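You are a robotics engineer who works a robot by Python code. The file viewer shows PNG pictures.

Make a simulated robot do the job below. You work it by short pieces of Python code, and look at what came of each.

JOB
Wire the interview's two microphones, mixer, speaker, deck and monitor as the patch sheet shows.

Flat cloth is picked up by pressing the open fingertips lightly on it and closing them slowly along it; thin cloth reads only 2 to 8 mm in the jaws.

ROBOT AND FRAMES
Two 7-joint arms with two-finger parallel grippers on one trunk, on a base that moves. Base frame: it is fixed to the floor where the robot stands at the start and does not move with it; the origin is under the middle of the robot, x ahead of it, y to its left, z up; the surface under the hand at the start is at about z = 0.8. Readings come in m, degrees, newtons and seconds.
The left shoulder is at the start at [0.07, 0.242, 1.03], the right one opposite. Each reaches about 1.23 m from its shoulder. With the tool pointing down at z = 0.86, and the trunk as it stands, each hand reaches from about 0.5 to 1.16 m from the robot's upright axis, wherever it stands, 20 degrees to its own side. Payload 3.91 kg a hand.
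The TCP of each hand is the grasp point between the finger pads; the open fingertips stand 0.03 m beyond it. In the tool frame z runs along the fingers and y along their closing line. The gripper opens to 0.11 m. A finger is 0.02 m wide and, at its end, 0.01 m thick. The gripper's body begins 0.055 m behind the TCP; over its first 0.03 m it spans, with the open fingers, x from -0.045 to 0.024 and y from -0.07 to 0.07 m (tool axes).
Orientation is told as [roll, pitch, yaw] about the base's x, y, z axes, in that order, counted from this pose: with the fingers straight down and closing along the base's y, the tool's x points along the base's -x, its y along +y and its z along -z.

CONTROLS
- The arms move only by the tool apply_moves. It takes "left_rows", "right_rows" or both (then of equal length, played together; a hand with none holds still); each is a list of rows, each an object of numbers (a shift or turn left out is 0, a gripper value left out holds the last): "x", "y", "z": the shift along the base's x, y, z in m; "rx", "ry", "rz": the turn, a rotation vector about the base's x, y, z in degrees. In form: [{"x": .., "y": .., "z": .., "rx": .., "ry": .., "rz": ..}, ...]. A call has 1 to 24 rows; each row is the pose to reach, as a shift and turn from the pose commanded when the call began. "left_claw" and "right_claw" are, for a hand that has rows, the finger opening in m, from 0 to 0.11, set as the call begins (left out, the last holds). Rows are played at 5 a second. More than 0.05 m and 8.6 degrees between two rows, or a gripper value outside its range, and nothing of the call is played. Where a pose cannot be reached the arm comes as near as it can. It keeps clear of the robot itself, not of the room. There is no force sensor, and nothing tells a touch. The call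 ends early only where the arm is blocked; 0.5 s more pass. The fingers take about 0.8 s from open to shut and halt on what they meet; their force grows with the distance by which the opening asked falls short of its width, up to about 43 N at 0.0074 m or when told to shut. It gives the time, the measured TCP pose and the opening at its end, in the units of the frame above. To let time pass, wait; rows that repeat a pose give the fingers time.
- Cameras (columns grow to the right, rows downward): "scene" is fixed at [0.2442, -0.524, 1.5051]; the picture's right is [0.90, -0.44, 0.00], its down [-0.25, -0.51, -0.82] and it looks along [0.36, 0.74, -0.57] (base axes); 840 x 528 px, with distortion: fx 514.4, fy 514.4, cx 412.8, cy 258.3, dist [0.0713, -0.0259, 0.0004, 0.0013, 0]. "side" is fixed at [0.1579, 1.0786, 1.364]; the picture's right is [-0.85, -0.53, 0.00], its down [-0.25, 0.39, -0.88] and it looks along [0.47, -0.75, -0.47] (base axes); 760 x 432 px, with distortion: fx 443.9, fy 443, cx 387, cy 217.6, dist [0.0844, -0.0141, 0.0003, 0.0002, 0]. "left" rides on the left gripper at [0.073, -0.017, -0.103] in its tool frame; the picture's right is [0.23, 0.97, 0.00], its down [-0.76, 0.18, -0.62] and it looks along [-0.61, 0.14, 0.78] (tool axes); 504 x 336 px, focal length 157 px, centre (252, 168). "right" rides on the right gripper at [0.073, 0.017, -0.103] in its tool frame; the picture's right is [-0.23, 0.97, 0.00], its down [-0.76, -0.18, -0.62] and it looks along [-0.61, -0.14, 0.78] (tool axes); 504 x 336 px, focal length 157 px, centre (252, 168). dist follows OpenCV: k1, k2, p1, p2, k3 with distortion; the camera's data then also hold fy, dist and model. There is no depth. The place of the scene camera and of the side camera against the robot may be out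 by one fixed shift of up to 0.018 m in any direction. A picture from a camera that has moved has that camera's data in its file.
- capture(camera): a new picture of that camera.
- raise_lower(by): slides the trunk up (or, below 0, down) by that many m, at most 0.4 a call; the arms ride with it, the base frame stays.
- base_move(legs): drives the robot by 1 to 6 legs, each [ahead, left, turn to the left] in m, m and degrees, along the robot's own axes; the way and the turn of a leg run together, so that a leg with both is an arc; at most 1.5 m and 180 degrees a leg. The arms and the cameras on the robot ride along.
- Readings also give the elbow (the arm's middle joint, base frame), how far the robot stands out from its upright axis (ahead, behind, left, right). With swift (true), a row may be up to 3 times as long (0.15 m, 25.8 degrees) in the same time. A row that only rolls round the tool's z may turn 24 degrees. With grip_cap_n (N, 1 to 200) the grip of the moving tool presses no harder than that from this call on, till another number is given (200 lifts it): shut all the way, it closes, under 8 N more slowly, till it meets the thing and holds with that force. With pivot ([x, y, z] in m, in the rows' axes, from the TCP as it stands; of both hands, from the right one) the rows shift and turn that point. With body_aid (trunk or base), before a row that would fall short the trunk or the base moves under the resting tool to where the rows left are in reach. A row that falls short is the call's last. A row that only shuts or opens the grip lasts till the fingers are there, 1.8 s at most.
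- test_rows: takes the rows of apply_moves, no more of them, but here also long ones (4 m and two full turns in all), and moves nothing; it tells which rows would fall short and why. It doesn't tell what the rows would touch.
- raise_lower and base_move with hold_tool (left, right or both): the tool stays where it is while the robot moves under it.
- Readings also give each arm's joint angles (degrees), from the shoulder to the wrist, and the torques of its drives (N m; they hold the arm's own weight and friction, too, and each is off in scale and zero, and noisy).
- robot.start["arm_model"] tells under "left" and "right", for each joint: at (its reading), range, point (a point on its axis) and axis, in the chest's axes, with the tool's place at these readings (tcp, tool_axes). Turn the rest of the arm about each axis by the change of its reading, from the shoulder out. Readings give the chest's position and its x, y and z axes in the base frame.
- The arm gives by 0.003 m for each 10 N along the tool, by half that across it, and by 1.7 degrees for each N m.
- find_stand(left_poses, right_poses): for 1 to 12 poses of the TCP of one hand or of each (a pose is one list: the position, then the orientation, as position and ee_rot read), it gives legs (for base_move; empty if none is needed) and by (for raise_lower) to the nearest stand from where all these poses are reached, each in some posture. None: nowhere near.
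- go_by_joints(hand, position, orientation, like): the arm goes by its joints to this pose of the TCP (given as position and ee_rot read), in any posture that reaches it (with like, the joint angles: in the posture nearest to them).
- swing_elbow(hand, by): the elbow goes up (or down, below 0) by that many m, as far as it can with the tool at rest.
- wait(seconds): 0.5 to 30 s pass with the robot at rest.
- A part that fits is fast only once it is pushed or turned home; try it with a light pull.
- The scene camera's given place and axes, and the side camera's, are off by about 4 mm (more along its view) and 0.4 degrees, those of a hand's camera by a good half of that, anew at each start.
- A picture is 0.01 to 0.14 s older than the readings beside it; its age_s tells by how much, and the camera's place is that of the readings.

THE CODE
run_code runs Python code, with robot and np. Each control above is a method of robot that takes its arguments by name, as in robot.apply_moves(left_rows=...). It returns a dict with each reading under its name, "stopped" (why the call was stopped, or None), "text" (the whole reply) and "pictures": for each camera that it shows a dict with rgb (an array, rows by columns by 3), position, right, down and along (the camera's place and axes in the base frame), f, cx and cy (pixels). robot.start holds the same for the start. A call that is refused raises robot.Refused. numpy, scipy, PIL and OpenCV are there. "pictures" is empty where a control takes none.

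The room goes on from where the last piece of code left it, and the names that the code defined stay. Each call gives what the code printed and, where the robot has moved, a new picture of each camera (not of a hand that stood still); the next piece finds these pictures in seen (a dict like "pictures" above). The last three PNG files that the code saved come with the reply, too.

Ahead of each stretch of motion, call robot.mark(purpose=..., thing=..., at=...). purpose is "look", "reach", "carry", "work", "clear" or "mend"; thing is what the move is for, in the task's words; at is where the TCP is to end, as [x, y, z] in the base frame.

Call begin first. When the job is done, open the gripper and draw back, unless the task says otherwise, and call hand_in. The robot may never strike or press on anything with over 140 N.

Request:
begin()

```text
The code runs in /workdir/runs/start0.
t: 0.0
left_position: [0.5215, 0.5695, 1.1689]
left_ee_rot: [0.0, 0.1, 0.0]
left_gripper_width: 0.1098
left_joint angles: [13.3, 113.0, 9.0, 112.4, 119.8, -101.0, 24.4]
left_joint torques: [14.14, 36.53, 15.8, -9.59, 0.16, 0.35, 0.17]
left_elbow: [0.0548, 0.7355, 1.2489]
right_position: [0.7393, -0.0342, 1.1133]
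right_ee_rot: [0.0, 0.1, -0.1]
right_gripper_width: 0.11
right_joint angles: [95.2, 26.9, -65.9, 97.1, -81.7, 115.3, -107.0]
right_joint torques: [44.17, -5.98, 29.88, 2.66, 0.59, -1.31, -0.11]
right_elbow: [0.564, -0.4573, 1.0906]
trunk travel left (down, up): [-0.475, 0.465]
robot x, y, heading: [0.0018, -0.0013, -0.1]
stands out: [0.796, 0.27, 0.837, 0.546]
chest position: [0.0079, 0.0034, 1.029]
chest axes: [[1.0, 0.0, -0.0076], [0.0, 1.0, -0.0032], [0.0076, 0.0032, 1.0]]
at 0 s; pictures: scene, right, left, side
```

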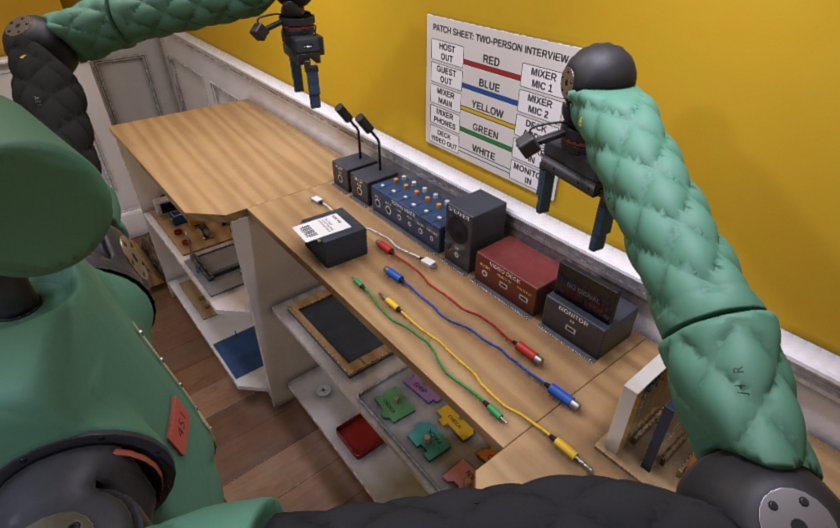

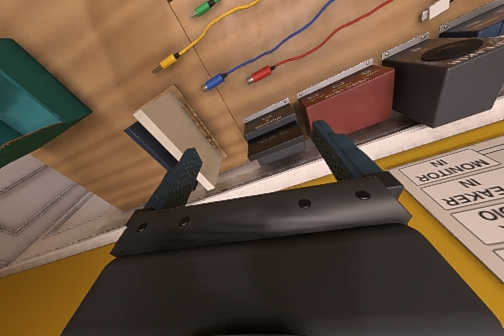

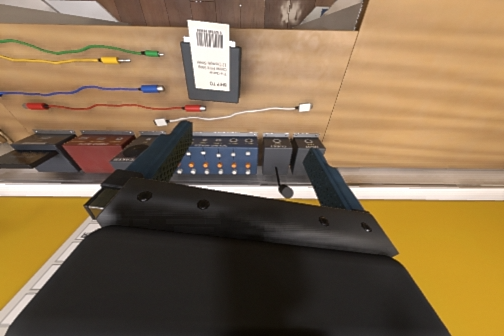

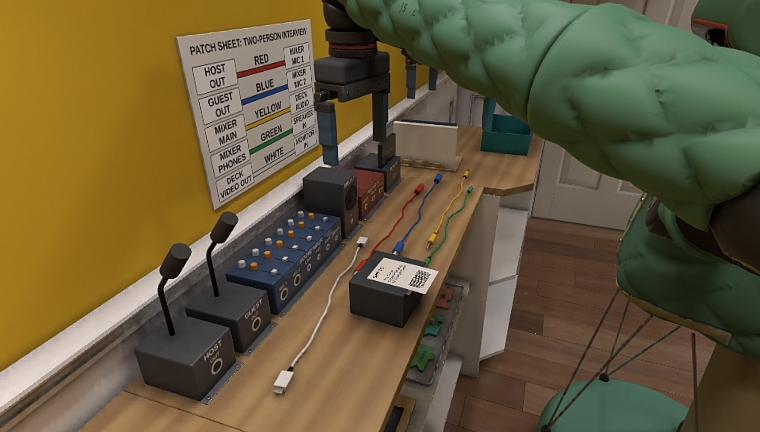

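```python
import cv2, os, json
from PIL import Image
print(robot.start.keys())
P0=robot.start['pictures']
for k,v in P0.items():
    print(k,{a:(b if a!='rgb' else b.shape) for a,b in v.items()})
def crop(p,box,s,name):
    im=Image.fromarray(p['rgb'] if isinstance(p,dict) else p).crop(box)
    im=im.resize((int(im.width*s),int(im.height*s)),Image.LANCZOS); im.save(name); return im
crop(P0['scene'],(280,80,660,380),4,'a.png')
crop(P0['side'],(120,10,520,420),3.5,'b.png')
crop(P0['scene'],(320,220,640,500),4,'c.png')
print(robot.start['arm_model'])
print(os.getcwd())
```

```text
dict_keys(['stopped', 'text', 't', 'left_position', 'left_ee_rot', 'left_gripper_width', 'left_joint angles', 'left_joint torques', 'left_elbow', 'right_position', 'right_ee_rot', 'right_gripper_width', 'right_joint angles', 'right_joint torques', 'right_elbow', 'trunk travel left (down, up)', 'robot x, y, heading', 'stands out', 'chest position', 'chest axes', 'pictures', 'arm_model'])
scene {'position': array([ 0.2442, -0.524 ,  1.5051]), 'right': array([ 0.897, -0.442,  0.   ]), 'down': array([-0.2517, -0.5107, -0.8221]), 'along': array([ 0.3634,  0.7374, -0.5693]), 'f': 514.4, 'cx': 412.8, 'cy': 258.3, 'fy': 514.4, 'dist': array([ 0.0713, -0.0259,  0.0004,  0.0013,  0.    ]), 'model': 'radial', 'age_s': 0.078, 'rgb': (528, 840, 3)}
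right {'position': array([ 0.6666, -0.0183,  1.217 ]), 'right': array([ 2.277e-01,  9.737e-01, -7.000e-04]), 'down': array([ 0.763 , -0.178 ,  0.6214]), 'along': array([ 0.605 , -0.1421, -0.7835]), 'f': 157.4, 'cx': 252.0, 'cy': 168.0, 'age_s': 0.016, 'rgb': (336, 504, 3)}
left {'position': array([0.4481, 0.5531, 1.2735]), 'right': array([-2.283e-01,  9.736e-01,  8.000e-04]), 'down': array([0.7619, 0.1782, 0.6226]), 'along': array([ 0.6061,  0.1428, -0.7825]), 'f': 157.4, 'cx': 252.0, 'cy': 168.0, 'age_s': 0.045, 'rgb': (336, 504, 3)}
side {'position': array([0.1579, 1.0786, 1.364 ]), 'right': array([-0.8451, -0.5346,  0.    ]), 'down': array([-0.2494,  0.3943, -0.8845]), 'along': array([ 0.4728, -0.7475, -0.4665]), 'f': 443.9, 'cx': 387.0, 'cy': 217.6, 'fy': 443.0, 'dist': array([ 0.0844, -0.0141,  0.0003,  0.0002,  0.    ]), 'model': 'radial', 'age_s': 0.062, 'rgb': (432, 760, 3)}
{'left': {'at': [13.34, 113.02, 9.0, 112.36, 119.81, -100.99, 24.43], 'range': [[-66.0, 170.0], [-23.0, 147.0], [-147.0, 147.0], [2.0, 144.0], [-164.0, 164.0], [-115.0, 115.0], [-172.0, 172.0]], 'point': [[0.0621, 0.1526, 0.0017], [0.0621, 0.2392, 0.002], [0.047, 0.3883, 0.0641], [0.0461, 0.734, 0.2229], [0.1982, 0.6996, 0.2734], [0.5007, 0.5614, 0.3417], [0.5014, 0.5617, 0.2867]], 'axis': [[0.0, -1.0, -0.0032], [0.9712, -0.0007, 0.2382], [0.0932, -0.9192, -0.3827], [0.3684, 0.3889, -0.8444], [-0.8909, 0.4073, -0.2011], [-0.4137, -0.9104, -0.0111], [-0.0143, -0.0057, 0.9999]], 'slides': [False, False, False, False, False, False, False], 'tcp': [0.5034, 0.5624, 0.1517], 'tool_axes': [[-0.9999, 0.0002, -0.0143], [0.0001, 1.0, 0.0057], [0.0143, 0.0057, -0.9999]]}, 'right': {'at': [95.22, 26.94, -65.95, 97.13, -81.74, 115.25, -107.01], 'range': [[-66.0, 170.0], [-23.0, 147.0], [-147.0, 147.0], [2.0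, 144.0], [-164.0, 164.0], [-115.0, 115.0], [-172.0, 172.0]], 'point': [[0.0621, -0.1591, 0.0007], [0.0621, -0.2458, 0.0004], [0.2061, -0.3193, 0.0145], [0.5557, -0.4607, 0.0638], [0.6314, -0.3359, 0.1385], [0.7191, -0.043, 0.2861], [0.7199, -0.0428, 0.2311]], 'axis': [[0.0, -1.0, -0.0032], [0.0986, 0.0032, -0.9951], [0.8872, -0.4533, 0.0864], [-0.2737, -0.3662, 0.8894], [0.2584, 0.8627, 0.4347], [-0.9562, 0.2926, -0.0122], [0.0143, 0.0051, -0.9999]], 'slides': [False, False, False, False, False, False, False], 'tcp': [0.7218, -0.0421, 0.0961], 'tool_axes': [[-0.9999, 0.0, -0.0143], [0.0, 1.0, 0.0051], [0.0143, 0.0051, -0.9999]]}}
/workdir/runs/start0
at 0 s; pictures: a.png, b.png, c.png
```

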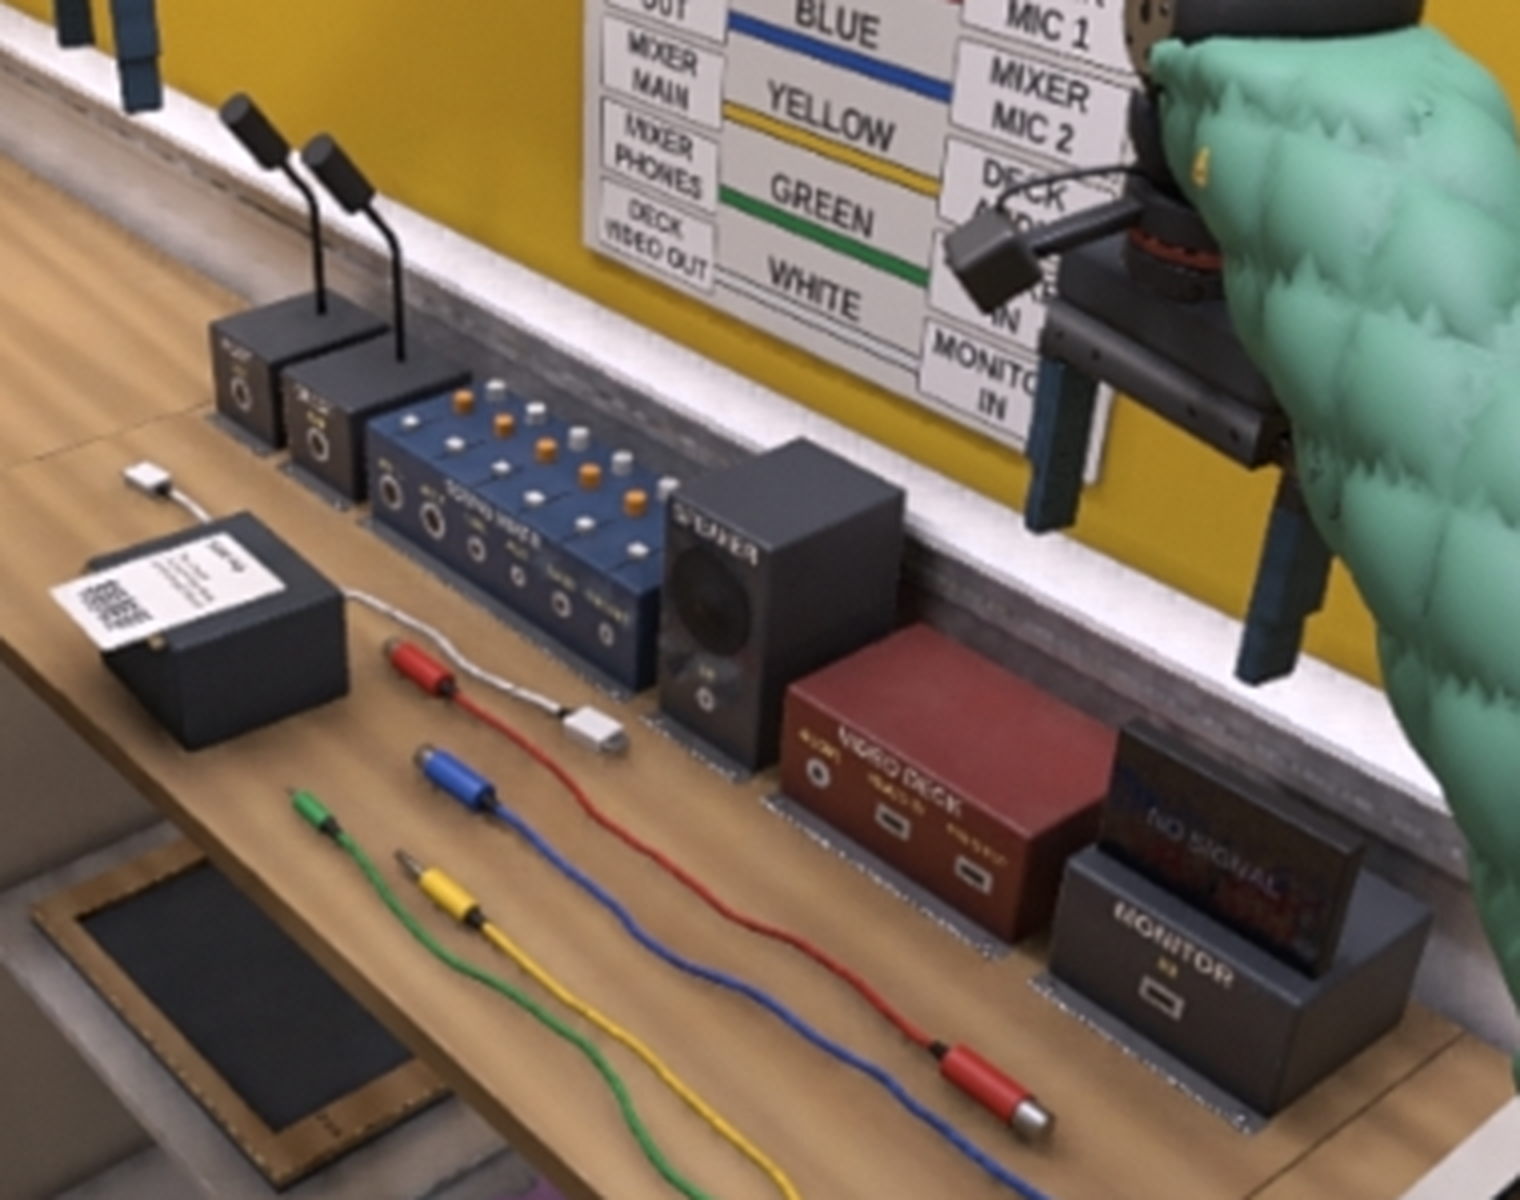

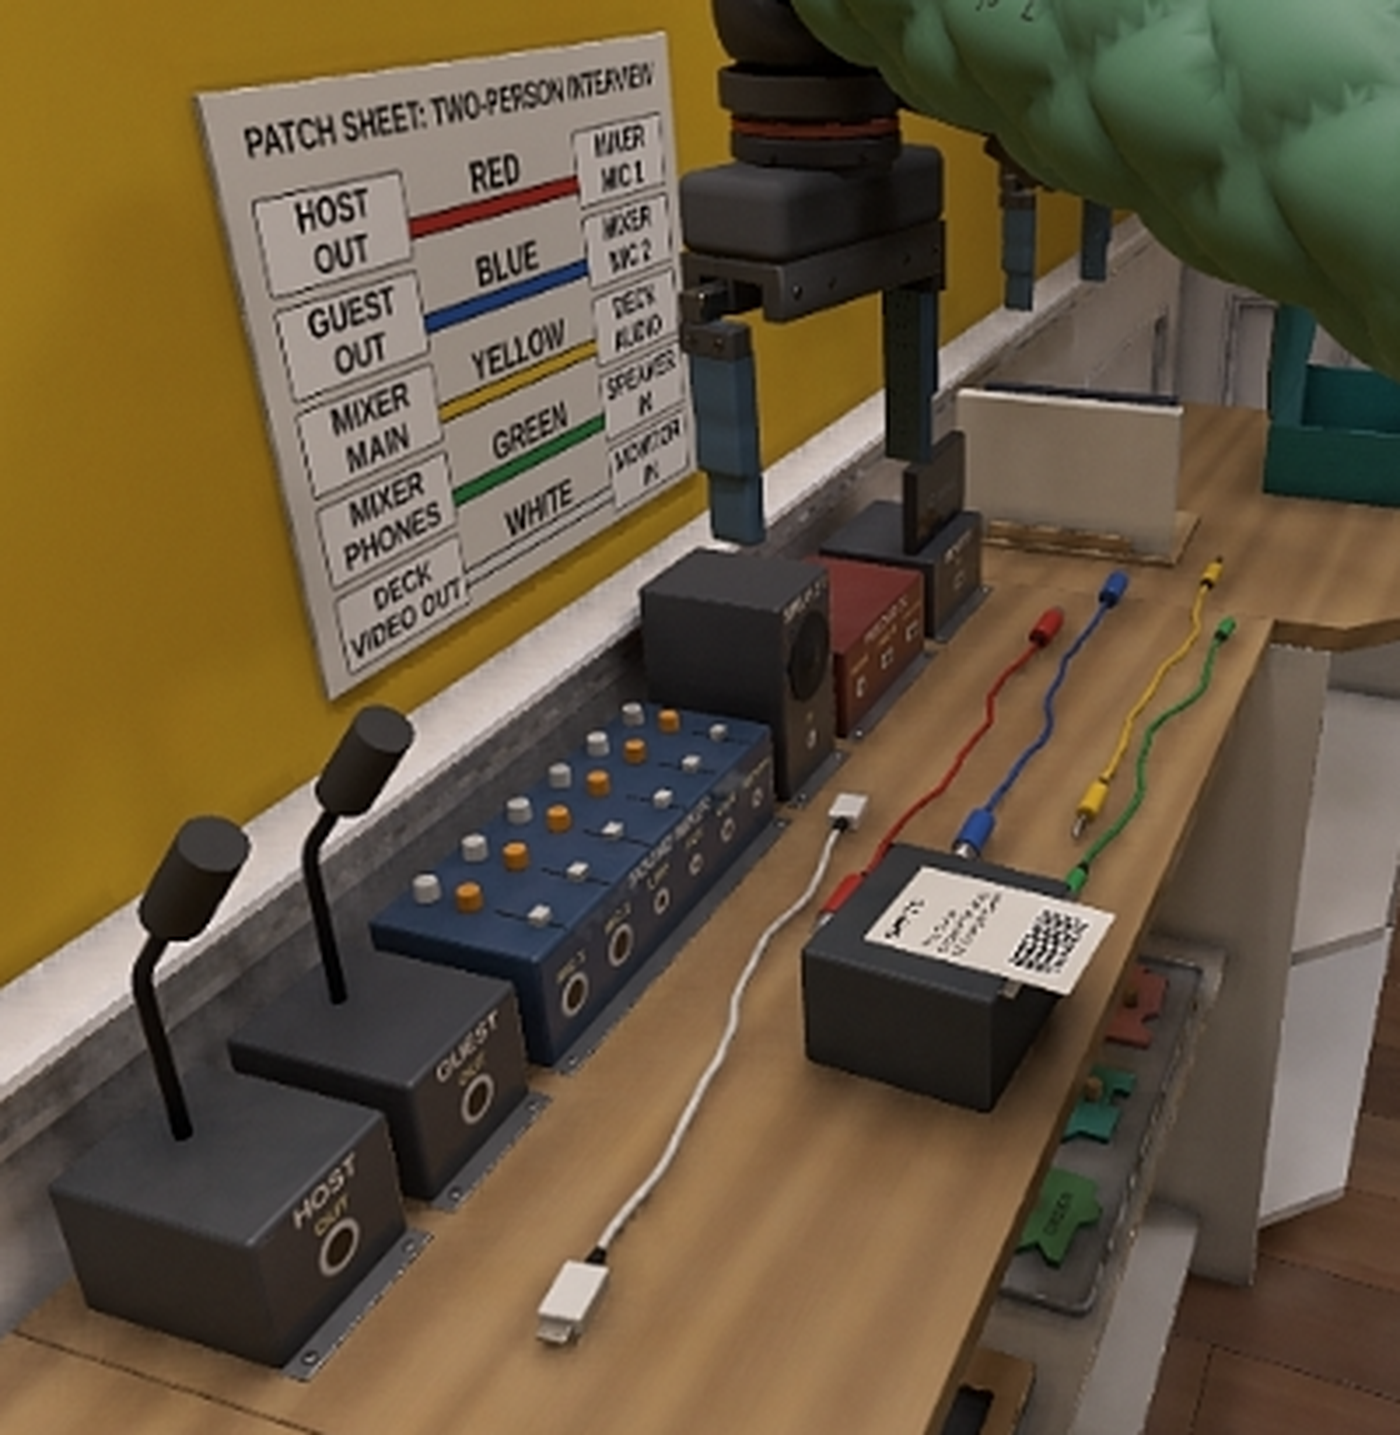

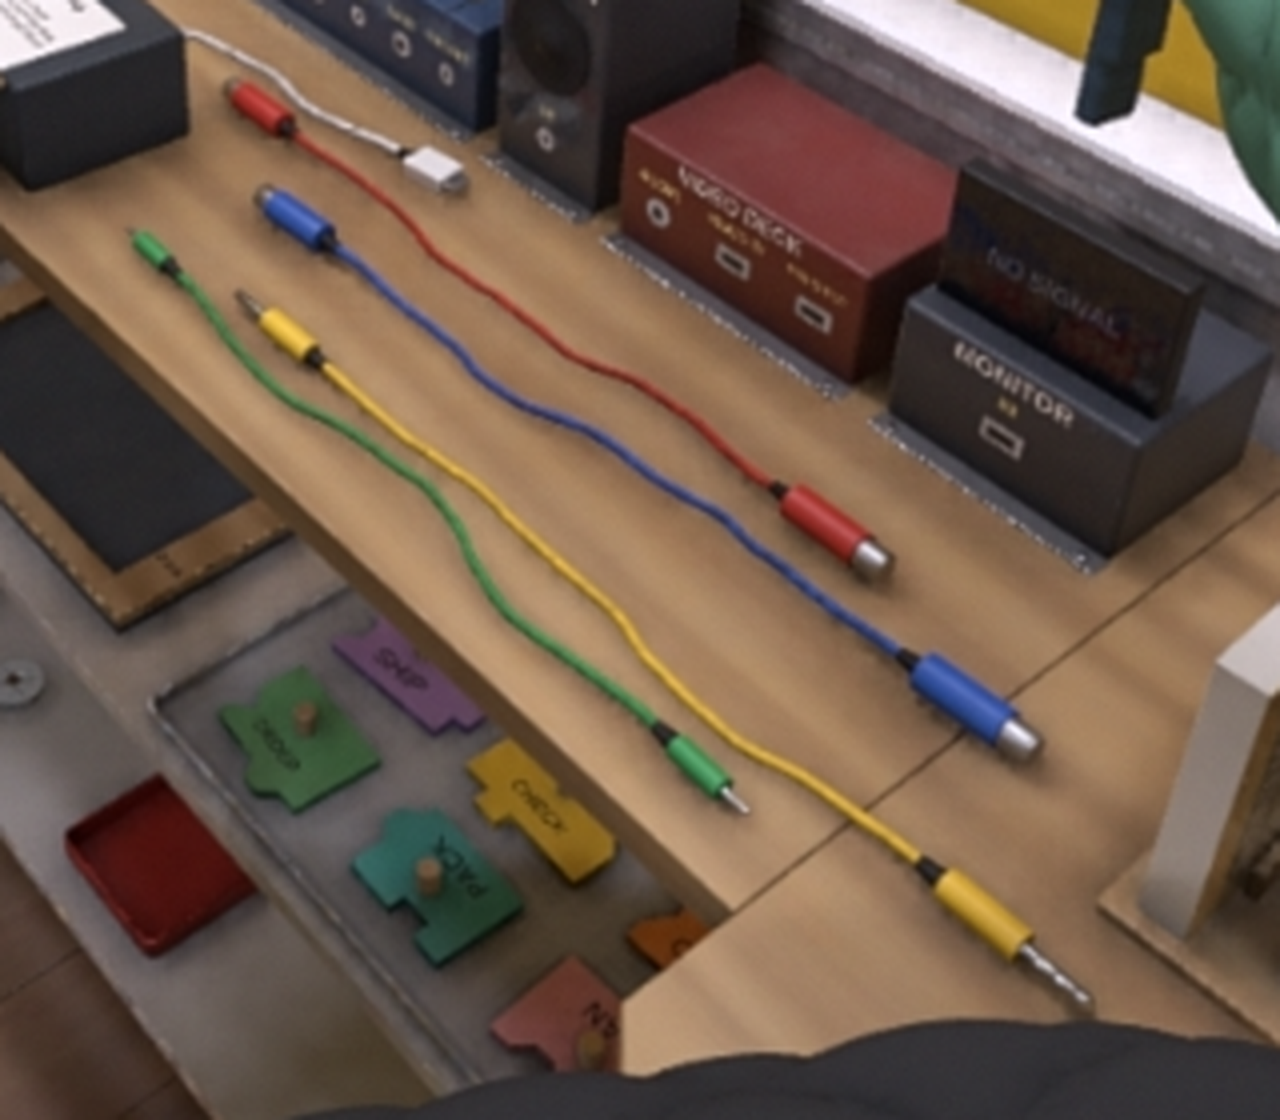

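```python
from scipy.spatial.transform import Rotation as Rot
from scipy.optimize import least_squares
np.set_printoptions(precision=4,suppress=True,linewidth=150)
def Kd(p):
    K=np.array([[p['f'],0,p['cx']],[0,p.get('fy',p['f']),p['cy']],[0,0,1.]])
    return K,np.array(p.get('dist',np.zeros(5)),float)
def Rc(p): return np.array([p['right'],p['down'],p['along']],float)
def ray(p,uv):
    K,d=Kd(p); x=cv2.undistortPoints(np.array(uv,float).reshape(1,1,2),K,d).ravel()
    v=Rc(p).T@np.array([x[0],x[1],1]); return np.array(p['position'],float),v/np.linalg.norm(v)
def proj(p,X):
    X=np.array(X,float); K,d=Kd(p); Y=(X.reshape(-1,3)-p['position'])@Rc(p).T
    uv=cv2.projectPoints(Y,np.zeros(3),np.zeros(3),K,d)[0].reshape(-1,2)
    return uv[0] if X.ndim==1 else uv
def onpl(p,uv,val,ax=2):
    o,v=ray(p,uv); return o+v*(val-o[ax])/v[ax]
def tri(*obs):
    A=np.zeros((3,3));b=np.zeros(3)
    for p,uv in obs:
        o,v=ray(p,uv);M=np.eye(3)-np.outer(v,v);A+=M;b+=M@o
    X=np.linalg.solve(A,b)
    return X,[np.round(proj(p,X)-uv,1) for p,uv in obs]
def avg(cam,n=8):
    L=[robot.capture(camera=cam) for i in range(n)]
    p=dict(L[-1]['pictures'][cam]); 
    A=np.array([l['pictures'][cam]['rgb'] for l in L]).astype(float)
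    p['rgb']=A.mean(0).round().astype(np.uint8); p['std']=A.std(0).mean(); p['rd']={k:v for k,v in L[-1].items() if k not in('pictures','text')}
    return p
A0={c:avg(c) for c in ['scene','side','left','right']}
for c in A0: print(c,A0[c]['std'],A0[c]['position'],A0[c]['rd']['t'])
from PIL import ImageDraw
def gcrop(p,box,s,name,step=10,pts=None,gamma=1.0):
    rgb=p['rgb'] if isinstance(p,dict) else p
    if gamma!=1: rgb=(255*(rgb/255.)**gamma).astype(np.uint8)
    im=Image.fromarray(rgb).crop(box)
    im=im.resize((int(im.width*s),int(im.height*s)),Image.BICUBIC)
    d=ImageDraw.Draw(im)
    if step:
      for u in range((box[0]//step+1)*step,box[2],step):
        x=(u+.5-box[0])*s; d.line([x,0,x,8],fill=(255,255,0)); d.text((x-8,9),str(u),fill=(255,255,0))
      for v in range((box[1]//step+1)*step,box[3],step):
        y=(v+.5-box[1])*s; d.line([0,y,8,y],fill=(255,255,0)); d.text((10,y-5),str(v),fill=(255,255,0))
    if pts is not None:
      for q in np.array(pts).reshape(-1,2):
        x=(q[0]+.5-box[0])*s;y=(q[1]+.5-box[1])*s; d.ellipse([x-2,y-2,x+2,y+2],fill=(0,255,255))
    if name: im.save(name)
    return im
gcrop(A0['scene'],(320,150,480,280),9,'a.png')
gcrop(A0['side'],(190,200,380,410),7,'b.png')
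gcrop(A0['left'],(0,0,360,210),4.5,'c.png')
```

```text
Traceback (most recent call last):
  File "code2", line 31, in <module>
    for c in A0: print(c,A0[c]['std'],A0[c]['position'],A0[c]['rd']['t'])
                                                        ~~~~~~~~~~~^^^^^
KeyError: 't'
at 0 s; pictures: none, as the robot has not moved
```

```python
for c in A0: print(c,A0[c]['std'],A0[c]['position'],A0[c]['rd'])
from PIL import ImageDraw
def gcrop(p,box,s,name,step=10,pts=None,gamma=1.0):
    rgb=p['rgb'] if isinstance(p,dict) else p
    if gamma!=1: rgb=(255*(rgb/255.)**gamma).astype(np.uint8)
    im=Image.fromarray(rgb).crop(box)
    im=im.resize((int(im.width*s),int(im.height*s)),Image.BICUBIC)
    d=ImageDraw.Draw(im)
    if step:
      for u in range((box[0]//step+1)*step,box[2],step):
        x=(u+.5-box[0])*s; d.line([x,0,x,8],fill=(255,255,0)); d.text((x-8,9),str(u),fill=(255,255,0))
      for v in range((box[1]//step+1)*step,box[3],step):
        y=(v+.5-box[1])*s; d.line([0,y,8,y],fill=(255,255,0)); d.text((10,y-5),str(v),fill=(255,255,0))
    if pts is not None:
      for q in np.array(pts).reshape(-1,2):
        x=(q[0]+.5-box[0])*s;y=(q[1]+.5-box[1])*s; d.ellipse([x-2,y-2,x+2,y+2],fill=(0,255,255))
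    if name: im.save(name)
    return im
gcrop(A0['scene'],(320,150,480,280),9,'a.png')
gcrop(A0['side'],(190,200,380,410),7,'b.png')
gcrop(A0['left'],(0,0,360,210),4.5,'c.png')
```

```text
scene 0.7039291147386888 [ 0.2442 -0.524   1.5051] {'stopped': None, 'taken': ''}
side 0.6897082755815038 [0.1579 1.0786 1.364 ] {'stopped': None, 'taken': ''}
left 3.567001041960674 [0.4481 0.5531 1.2735] {'stopped': None, 'taken': ''}
right 5.0358654668322 [ 0.6666 -0.0183  1.217 ] {'stopped': None, 'taken': ''}
at 0 s; pictures: a.png, b.png, c.png
```

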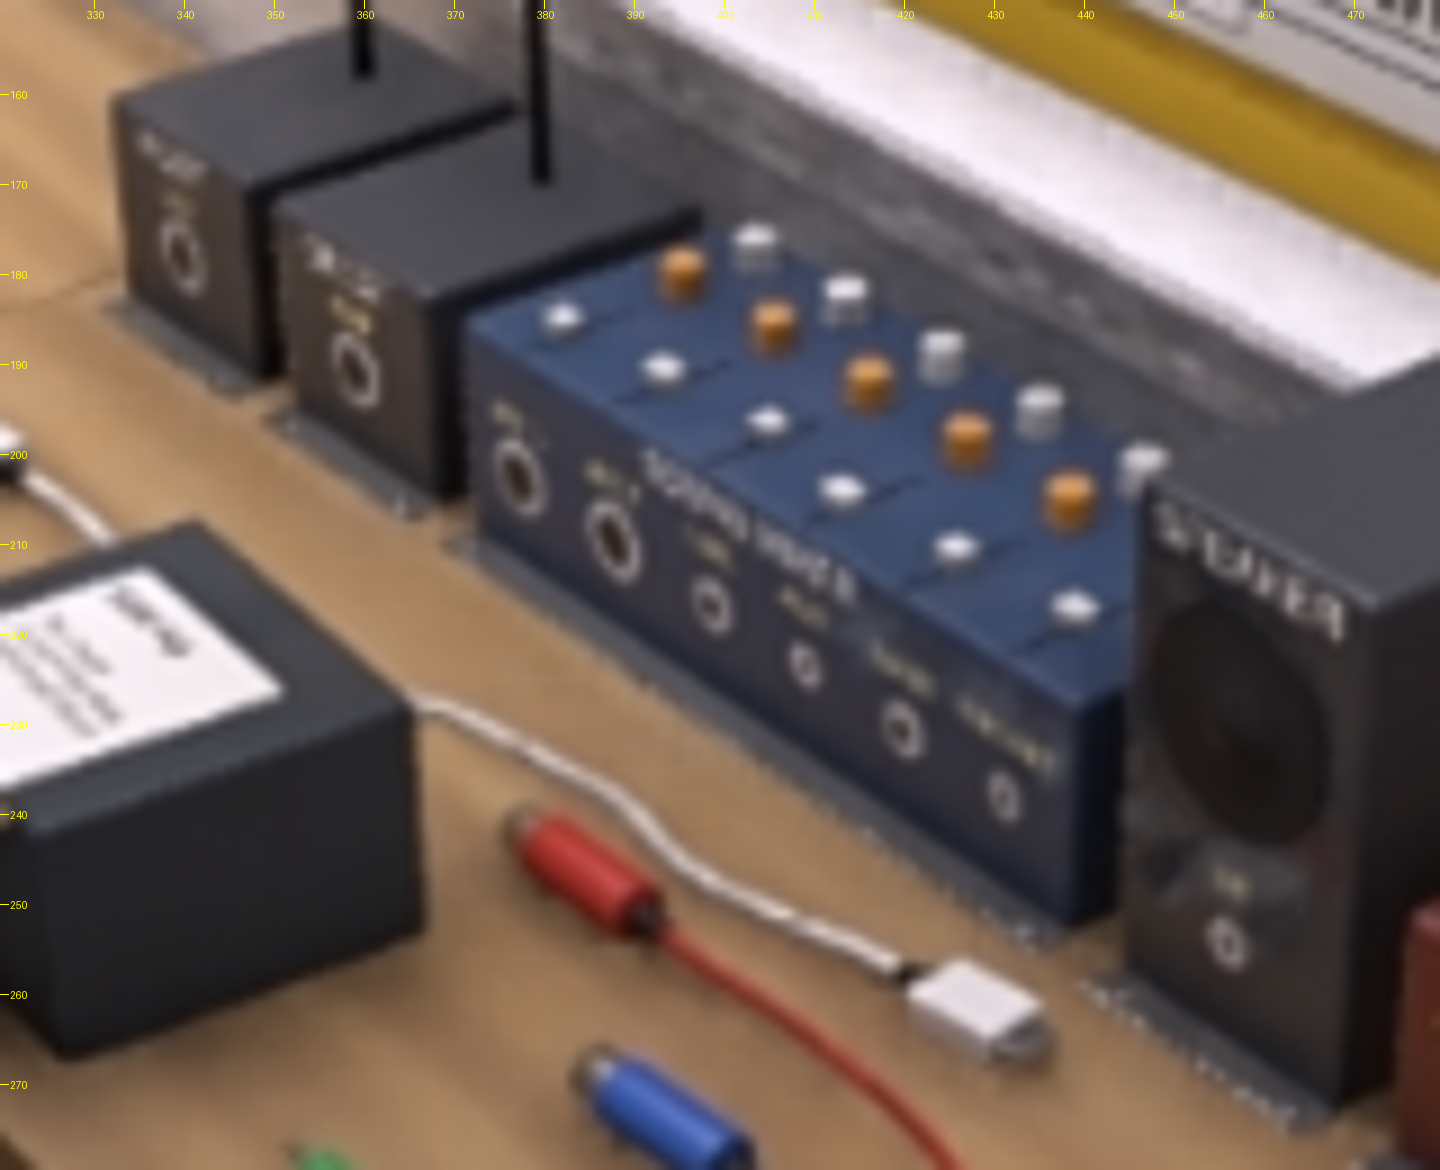

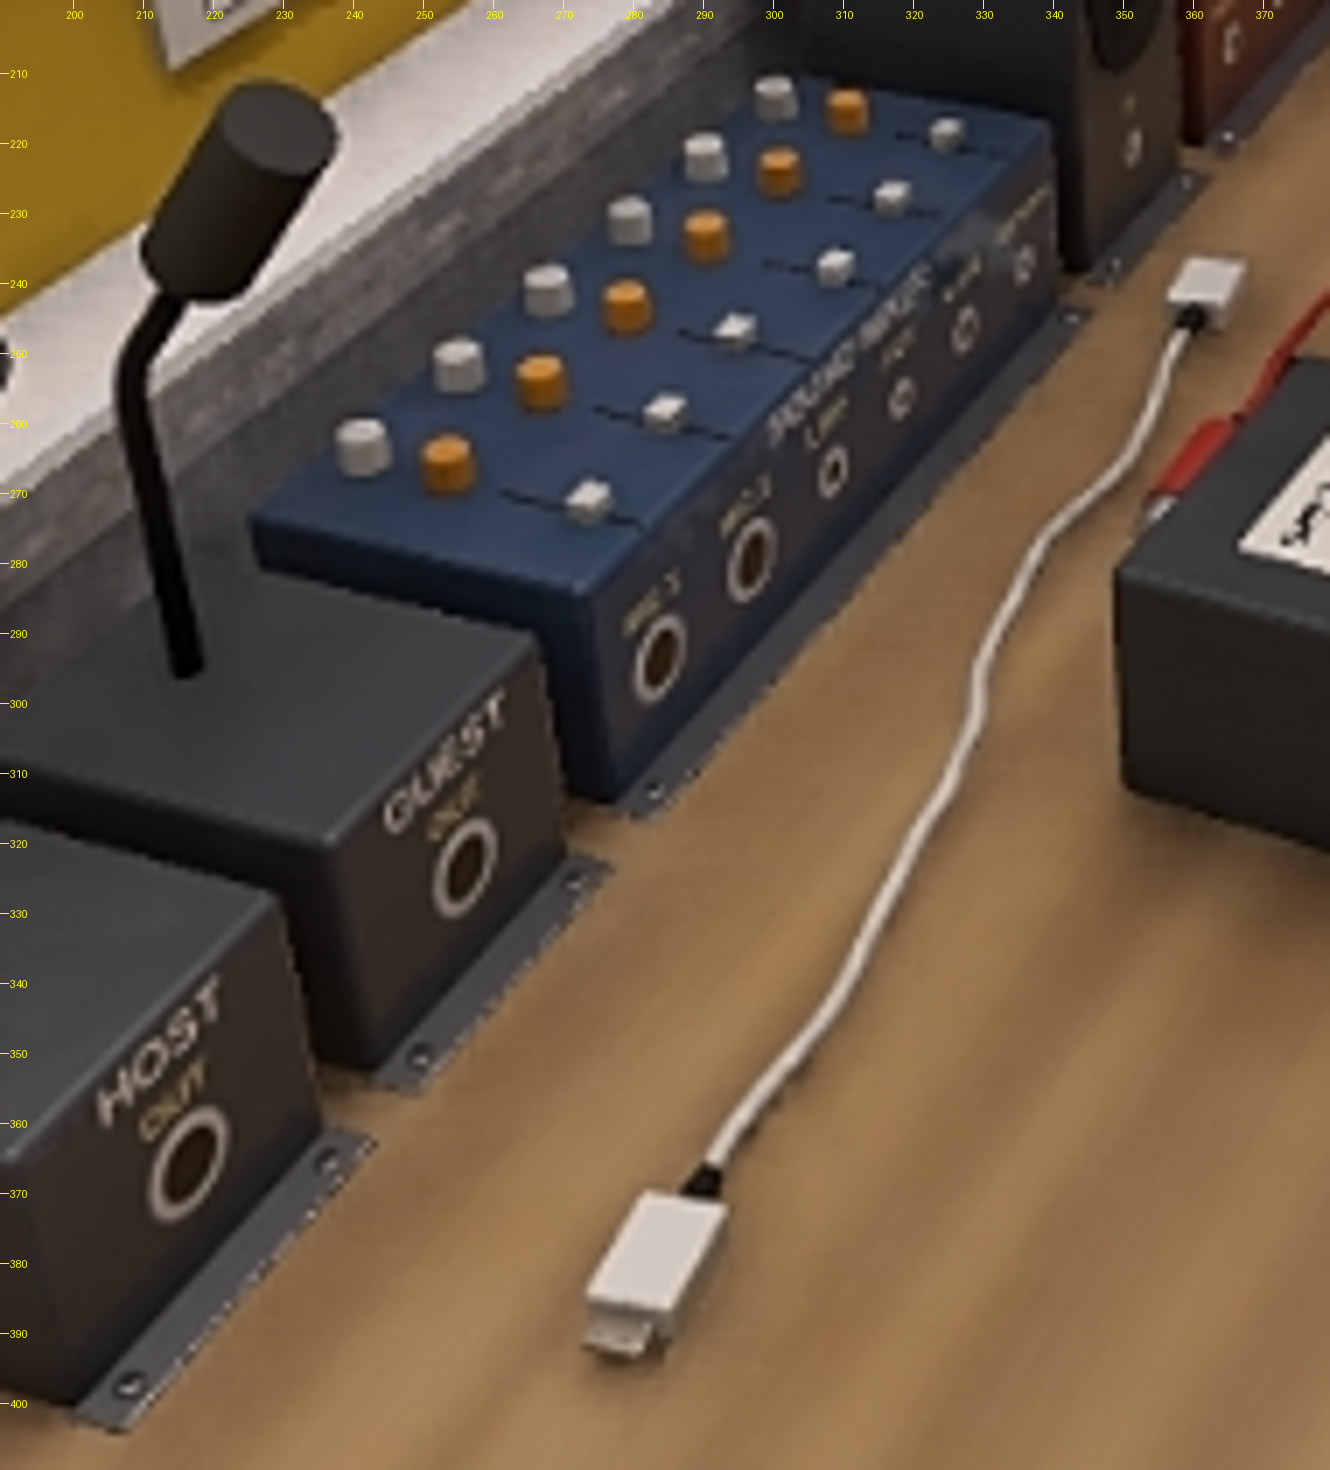

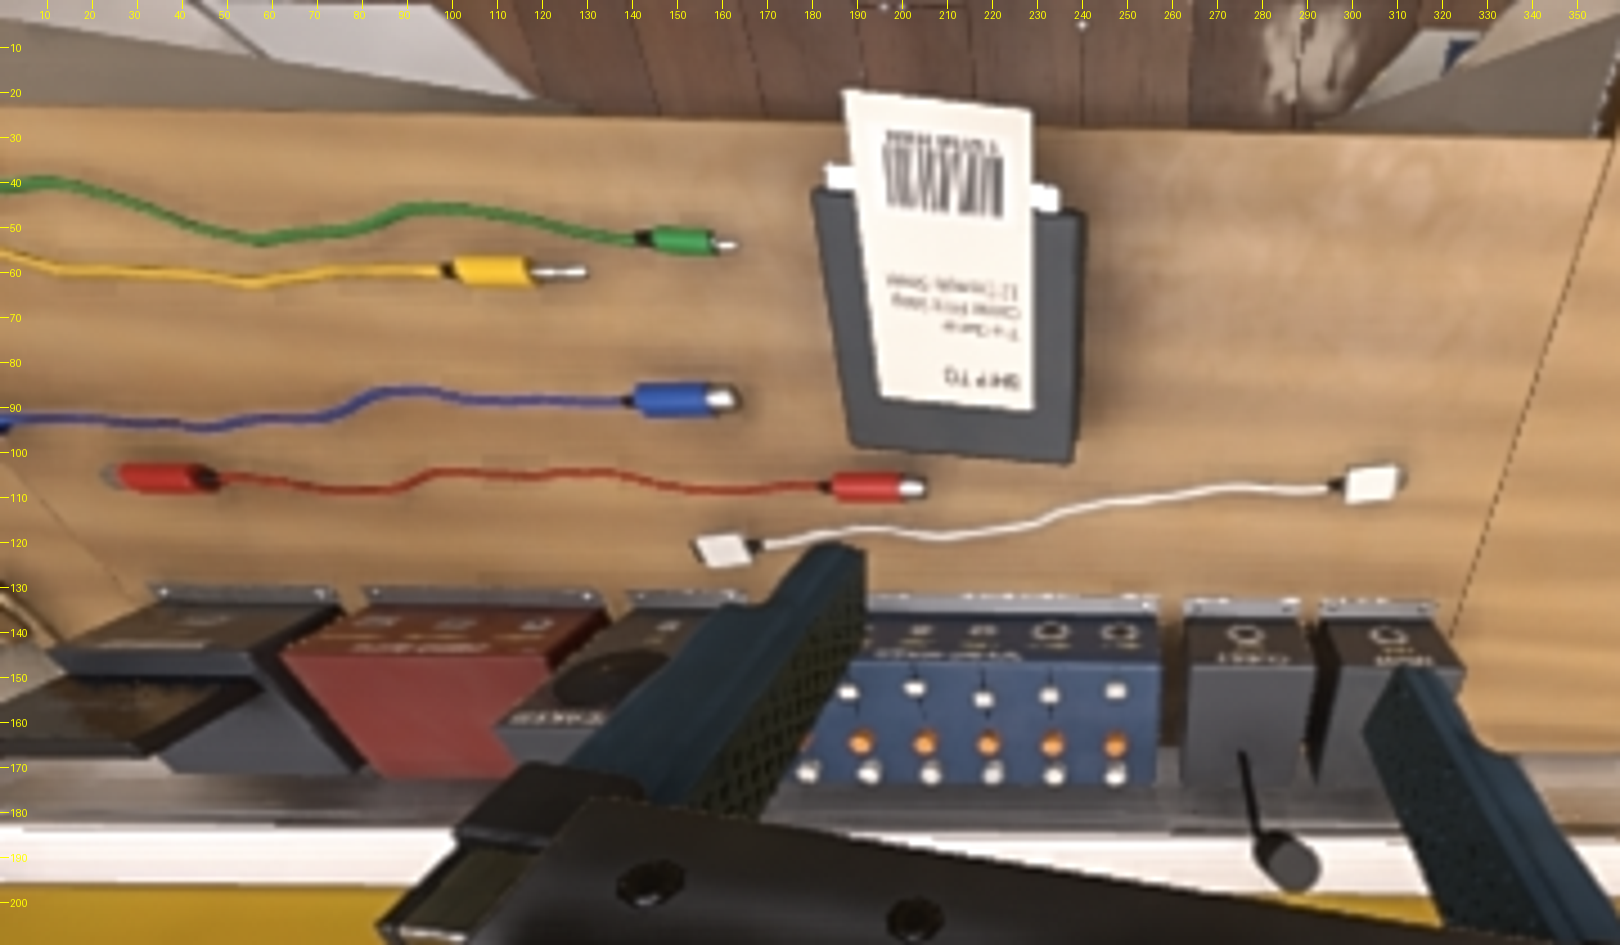

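```python
gcrop(A0['scene'],(440,220,620,370),8,'a.png')
gcrop(A0['side'],(330,140,490,290),9,'b.png')
gcrop(A0['right'],(130,0,504,180),4.2,'c.png')
```

```text
at 0 s; pictures: a.png, b.png, c.png
```

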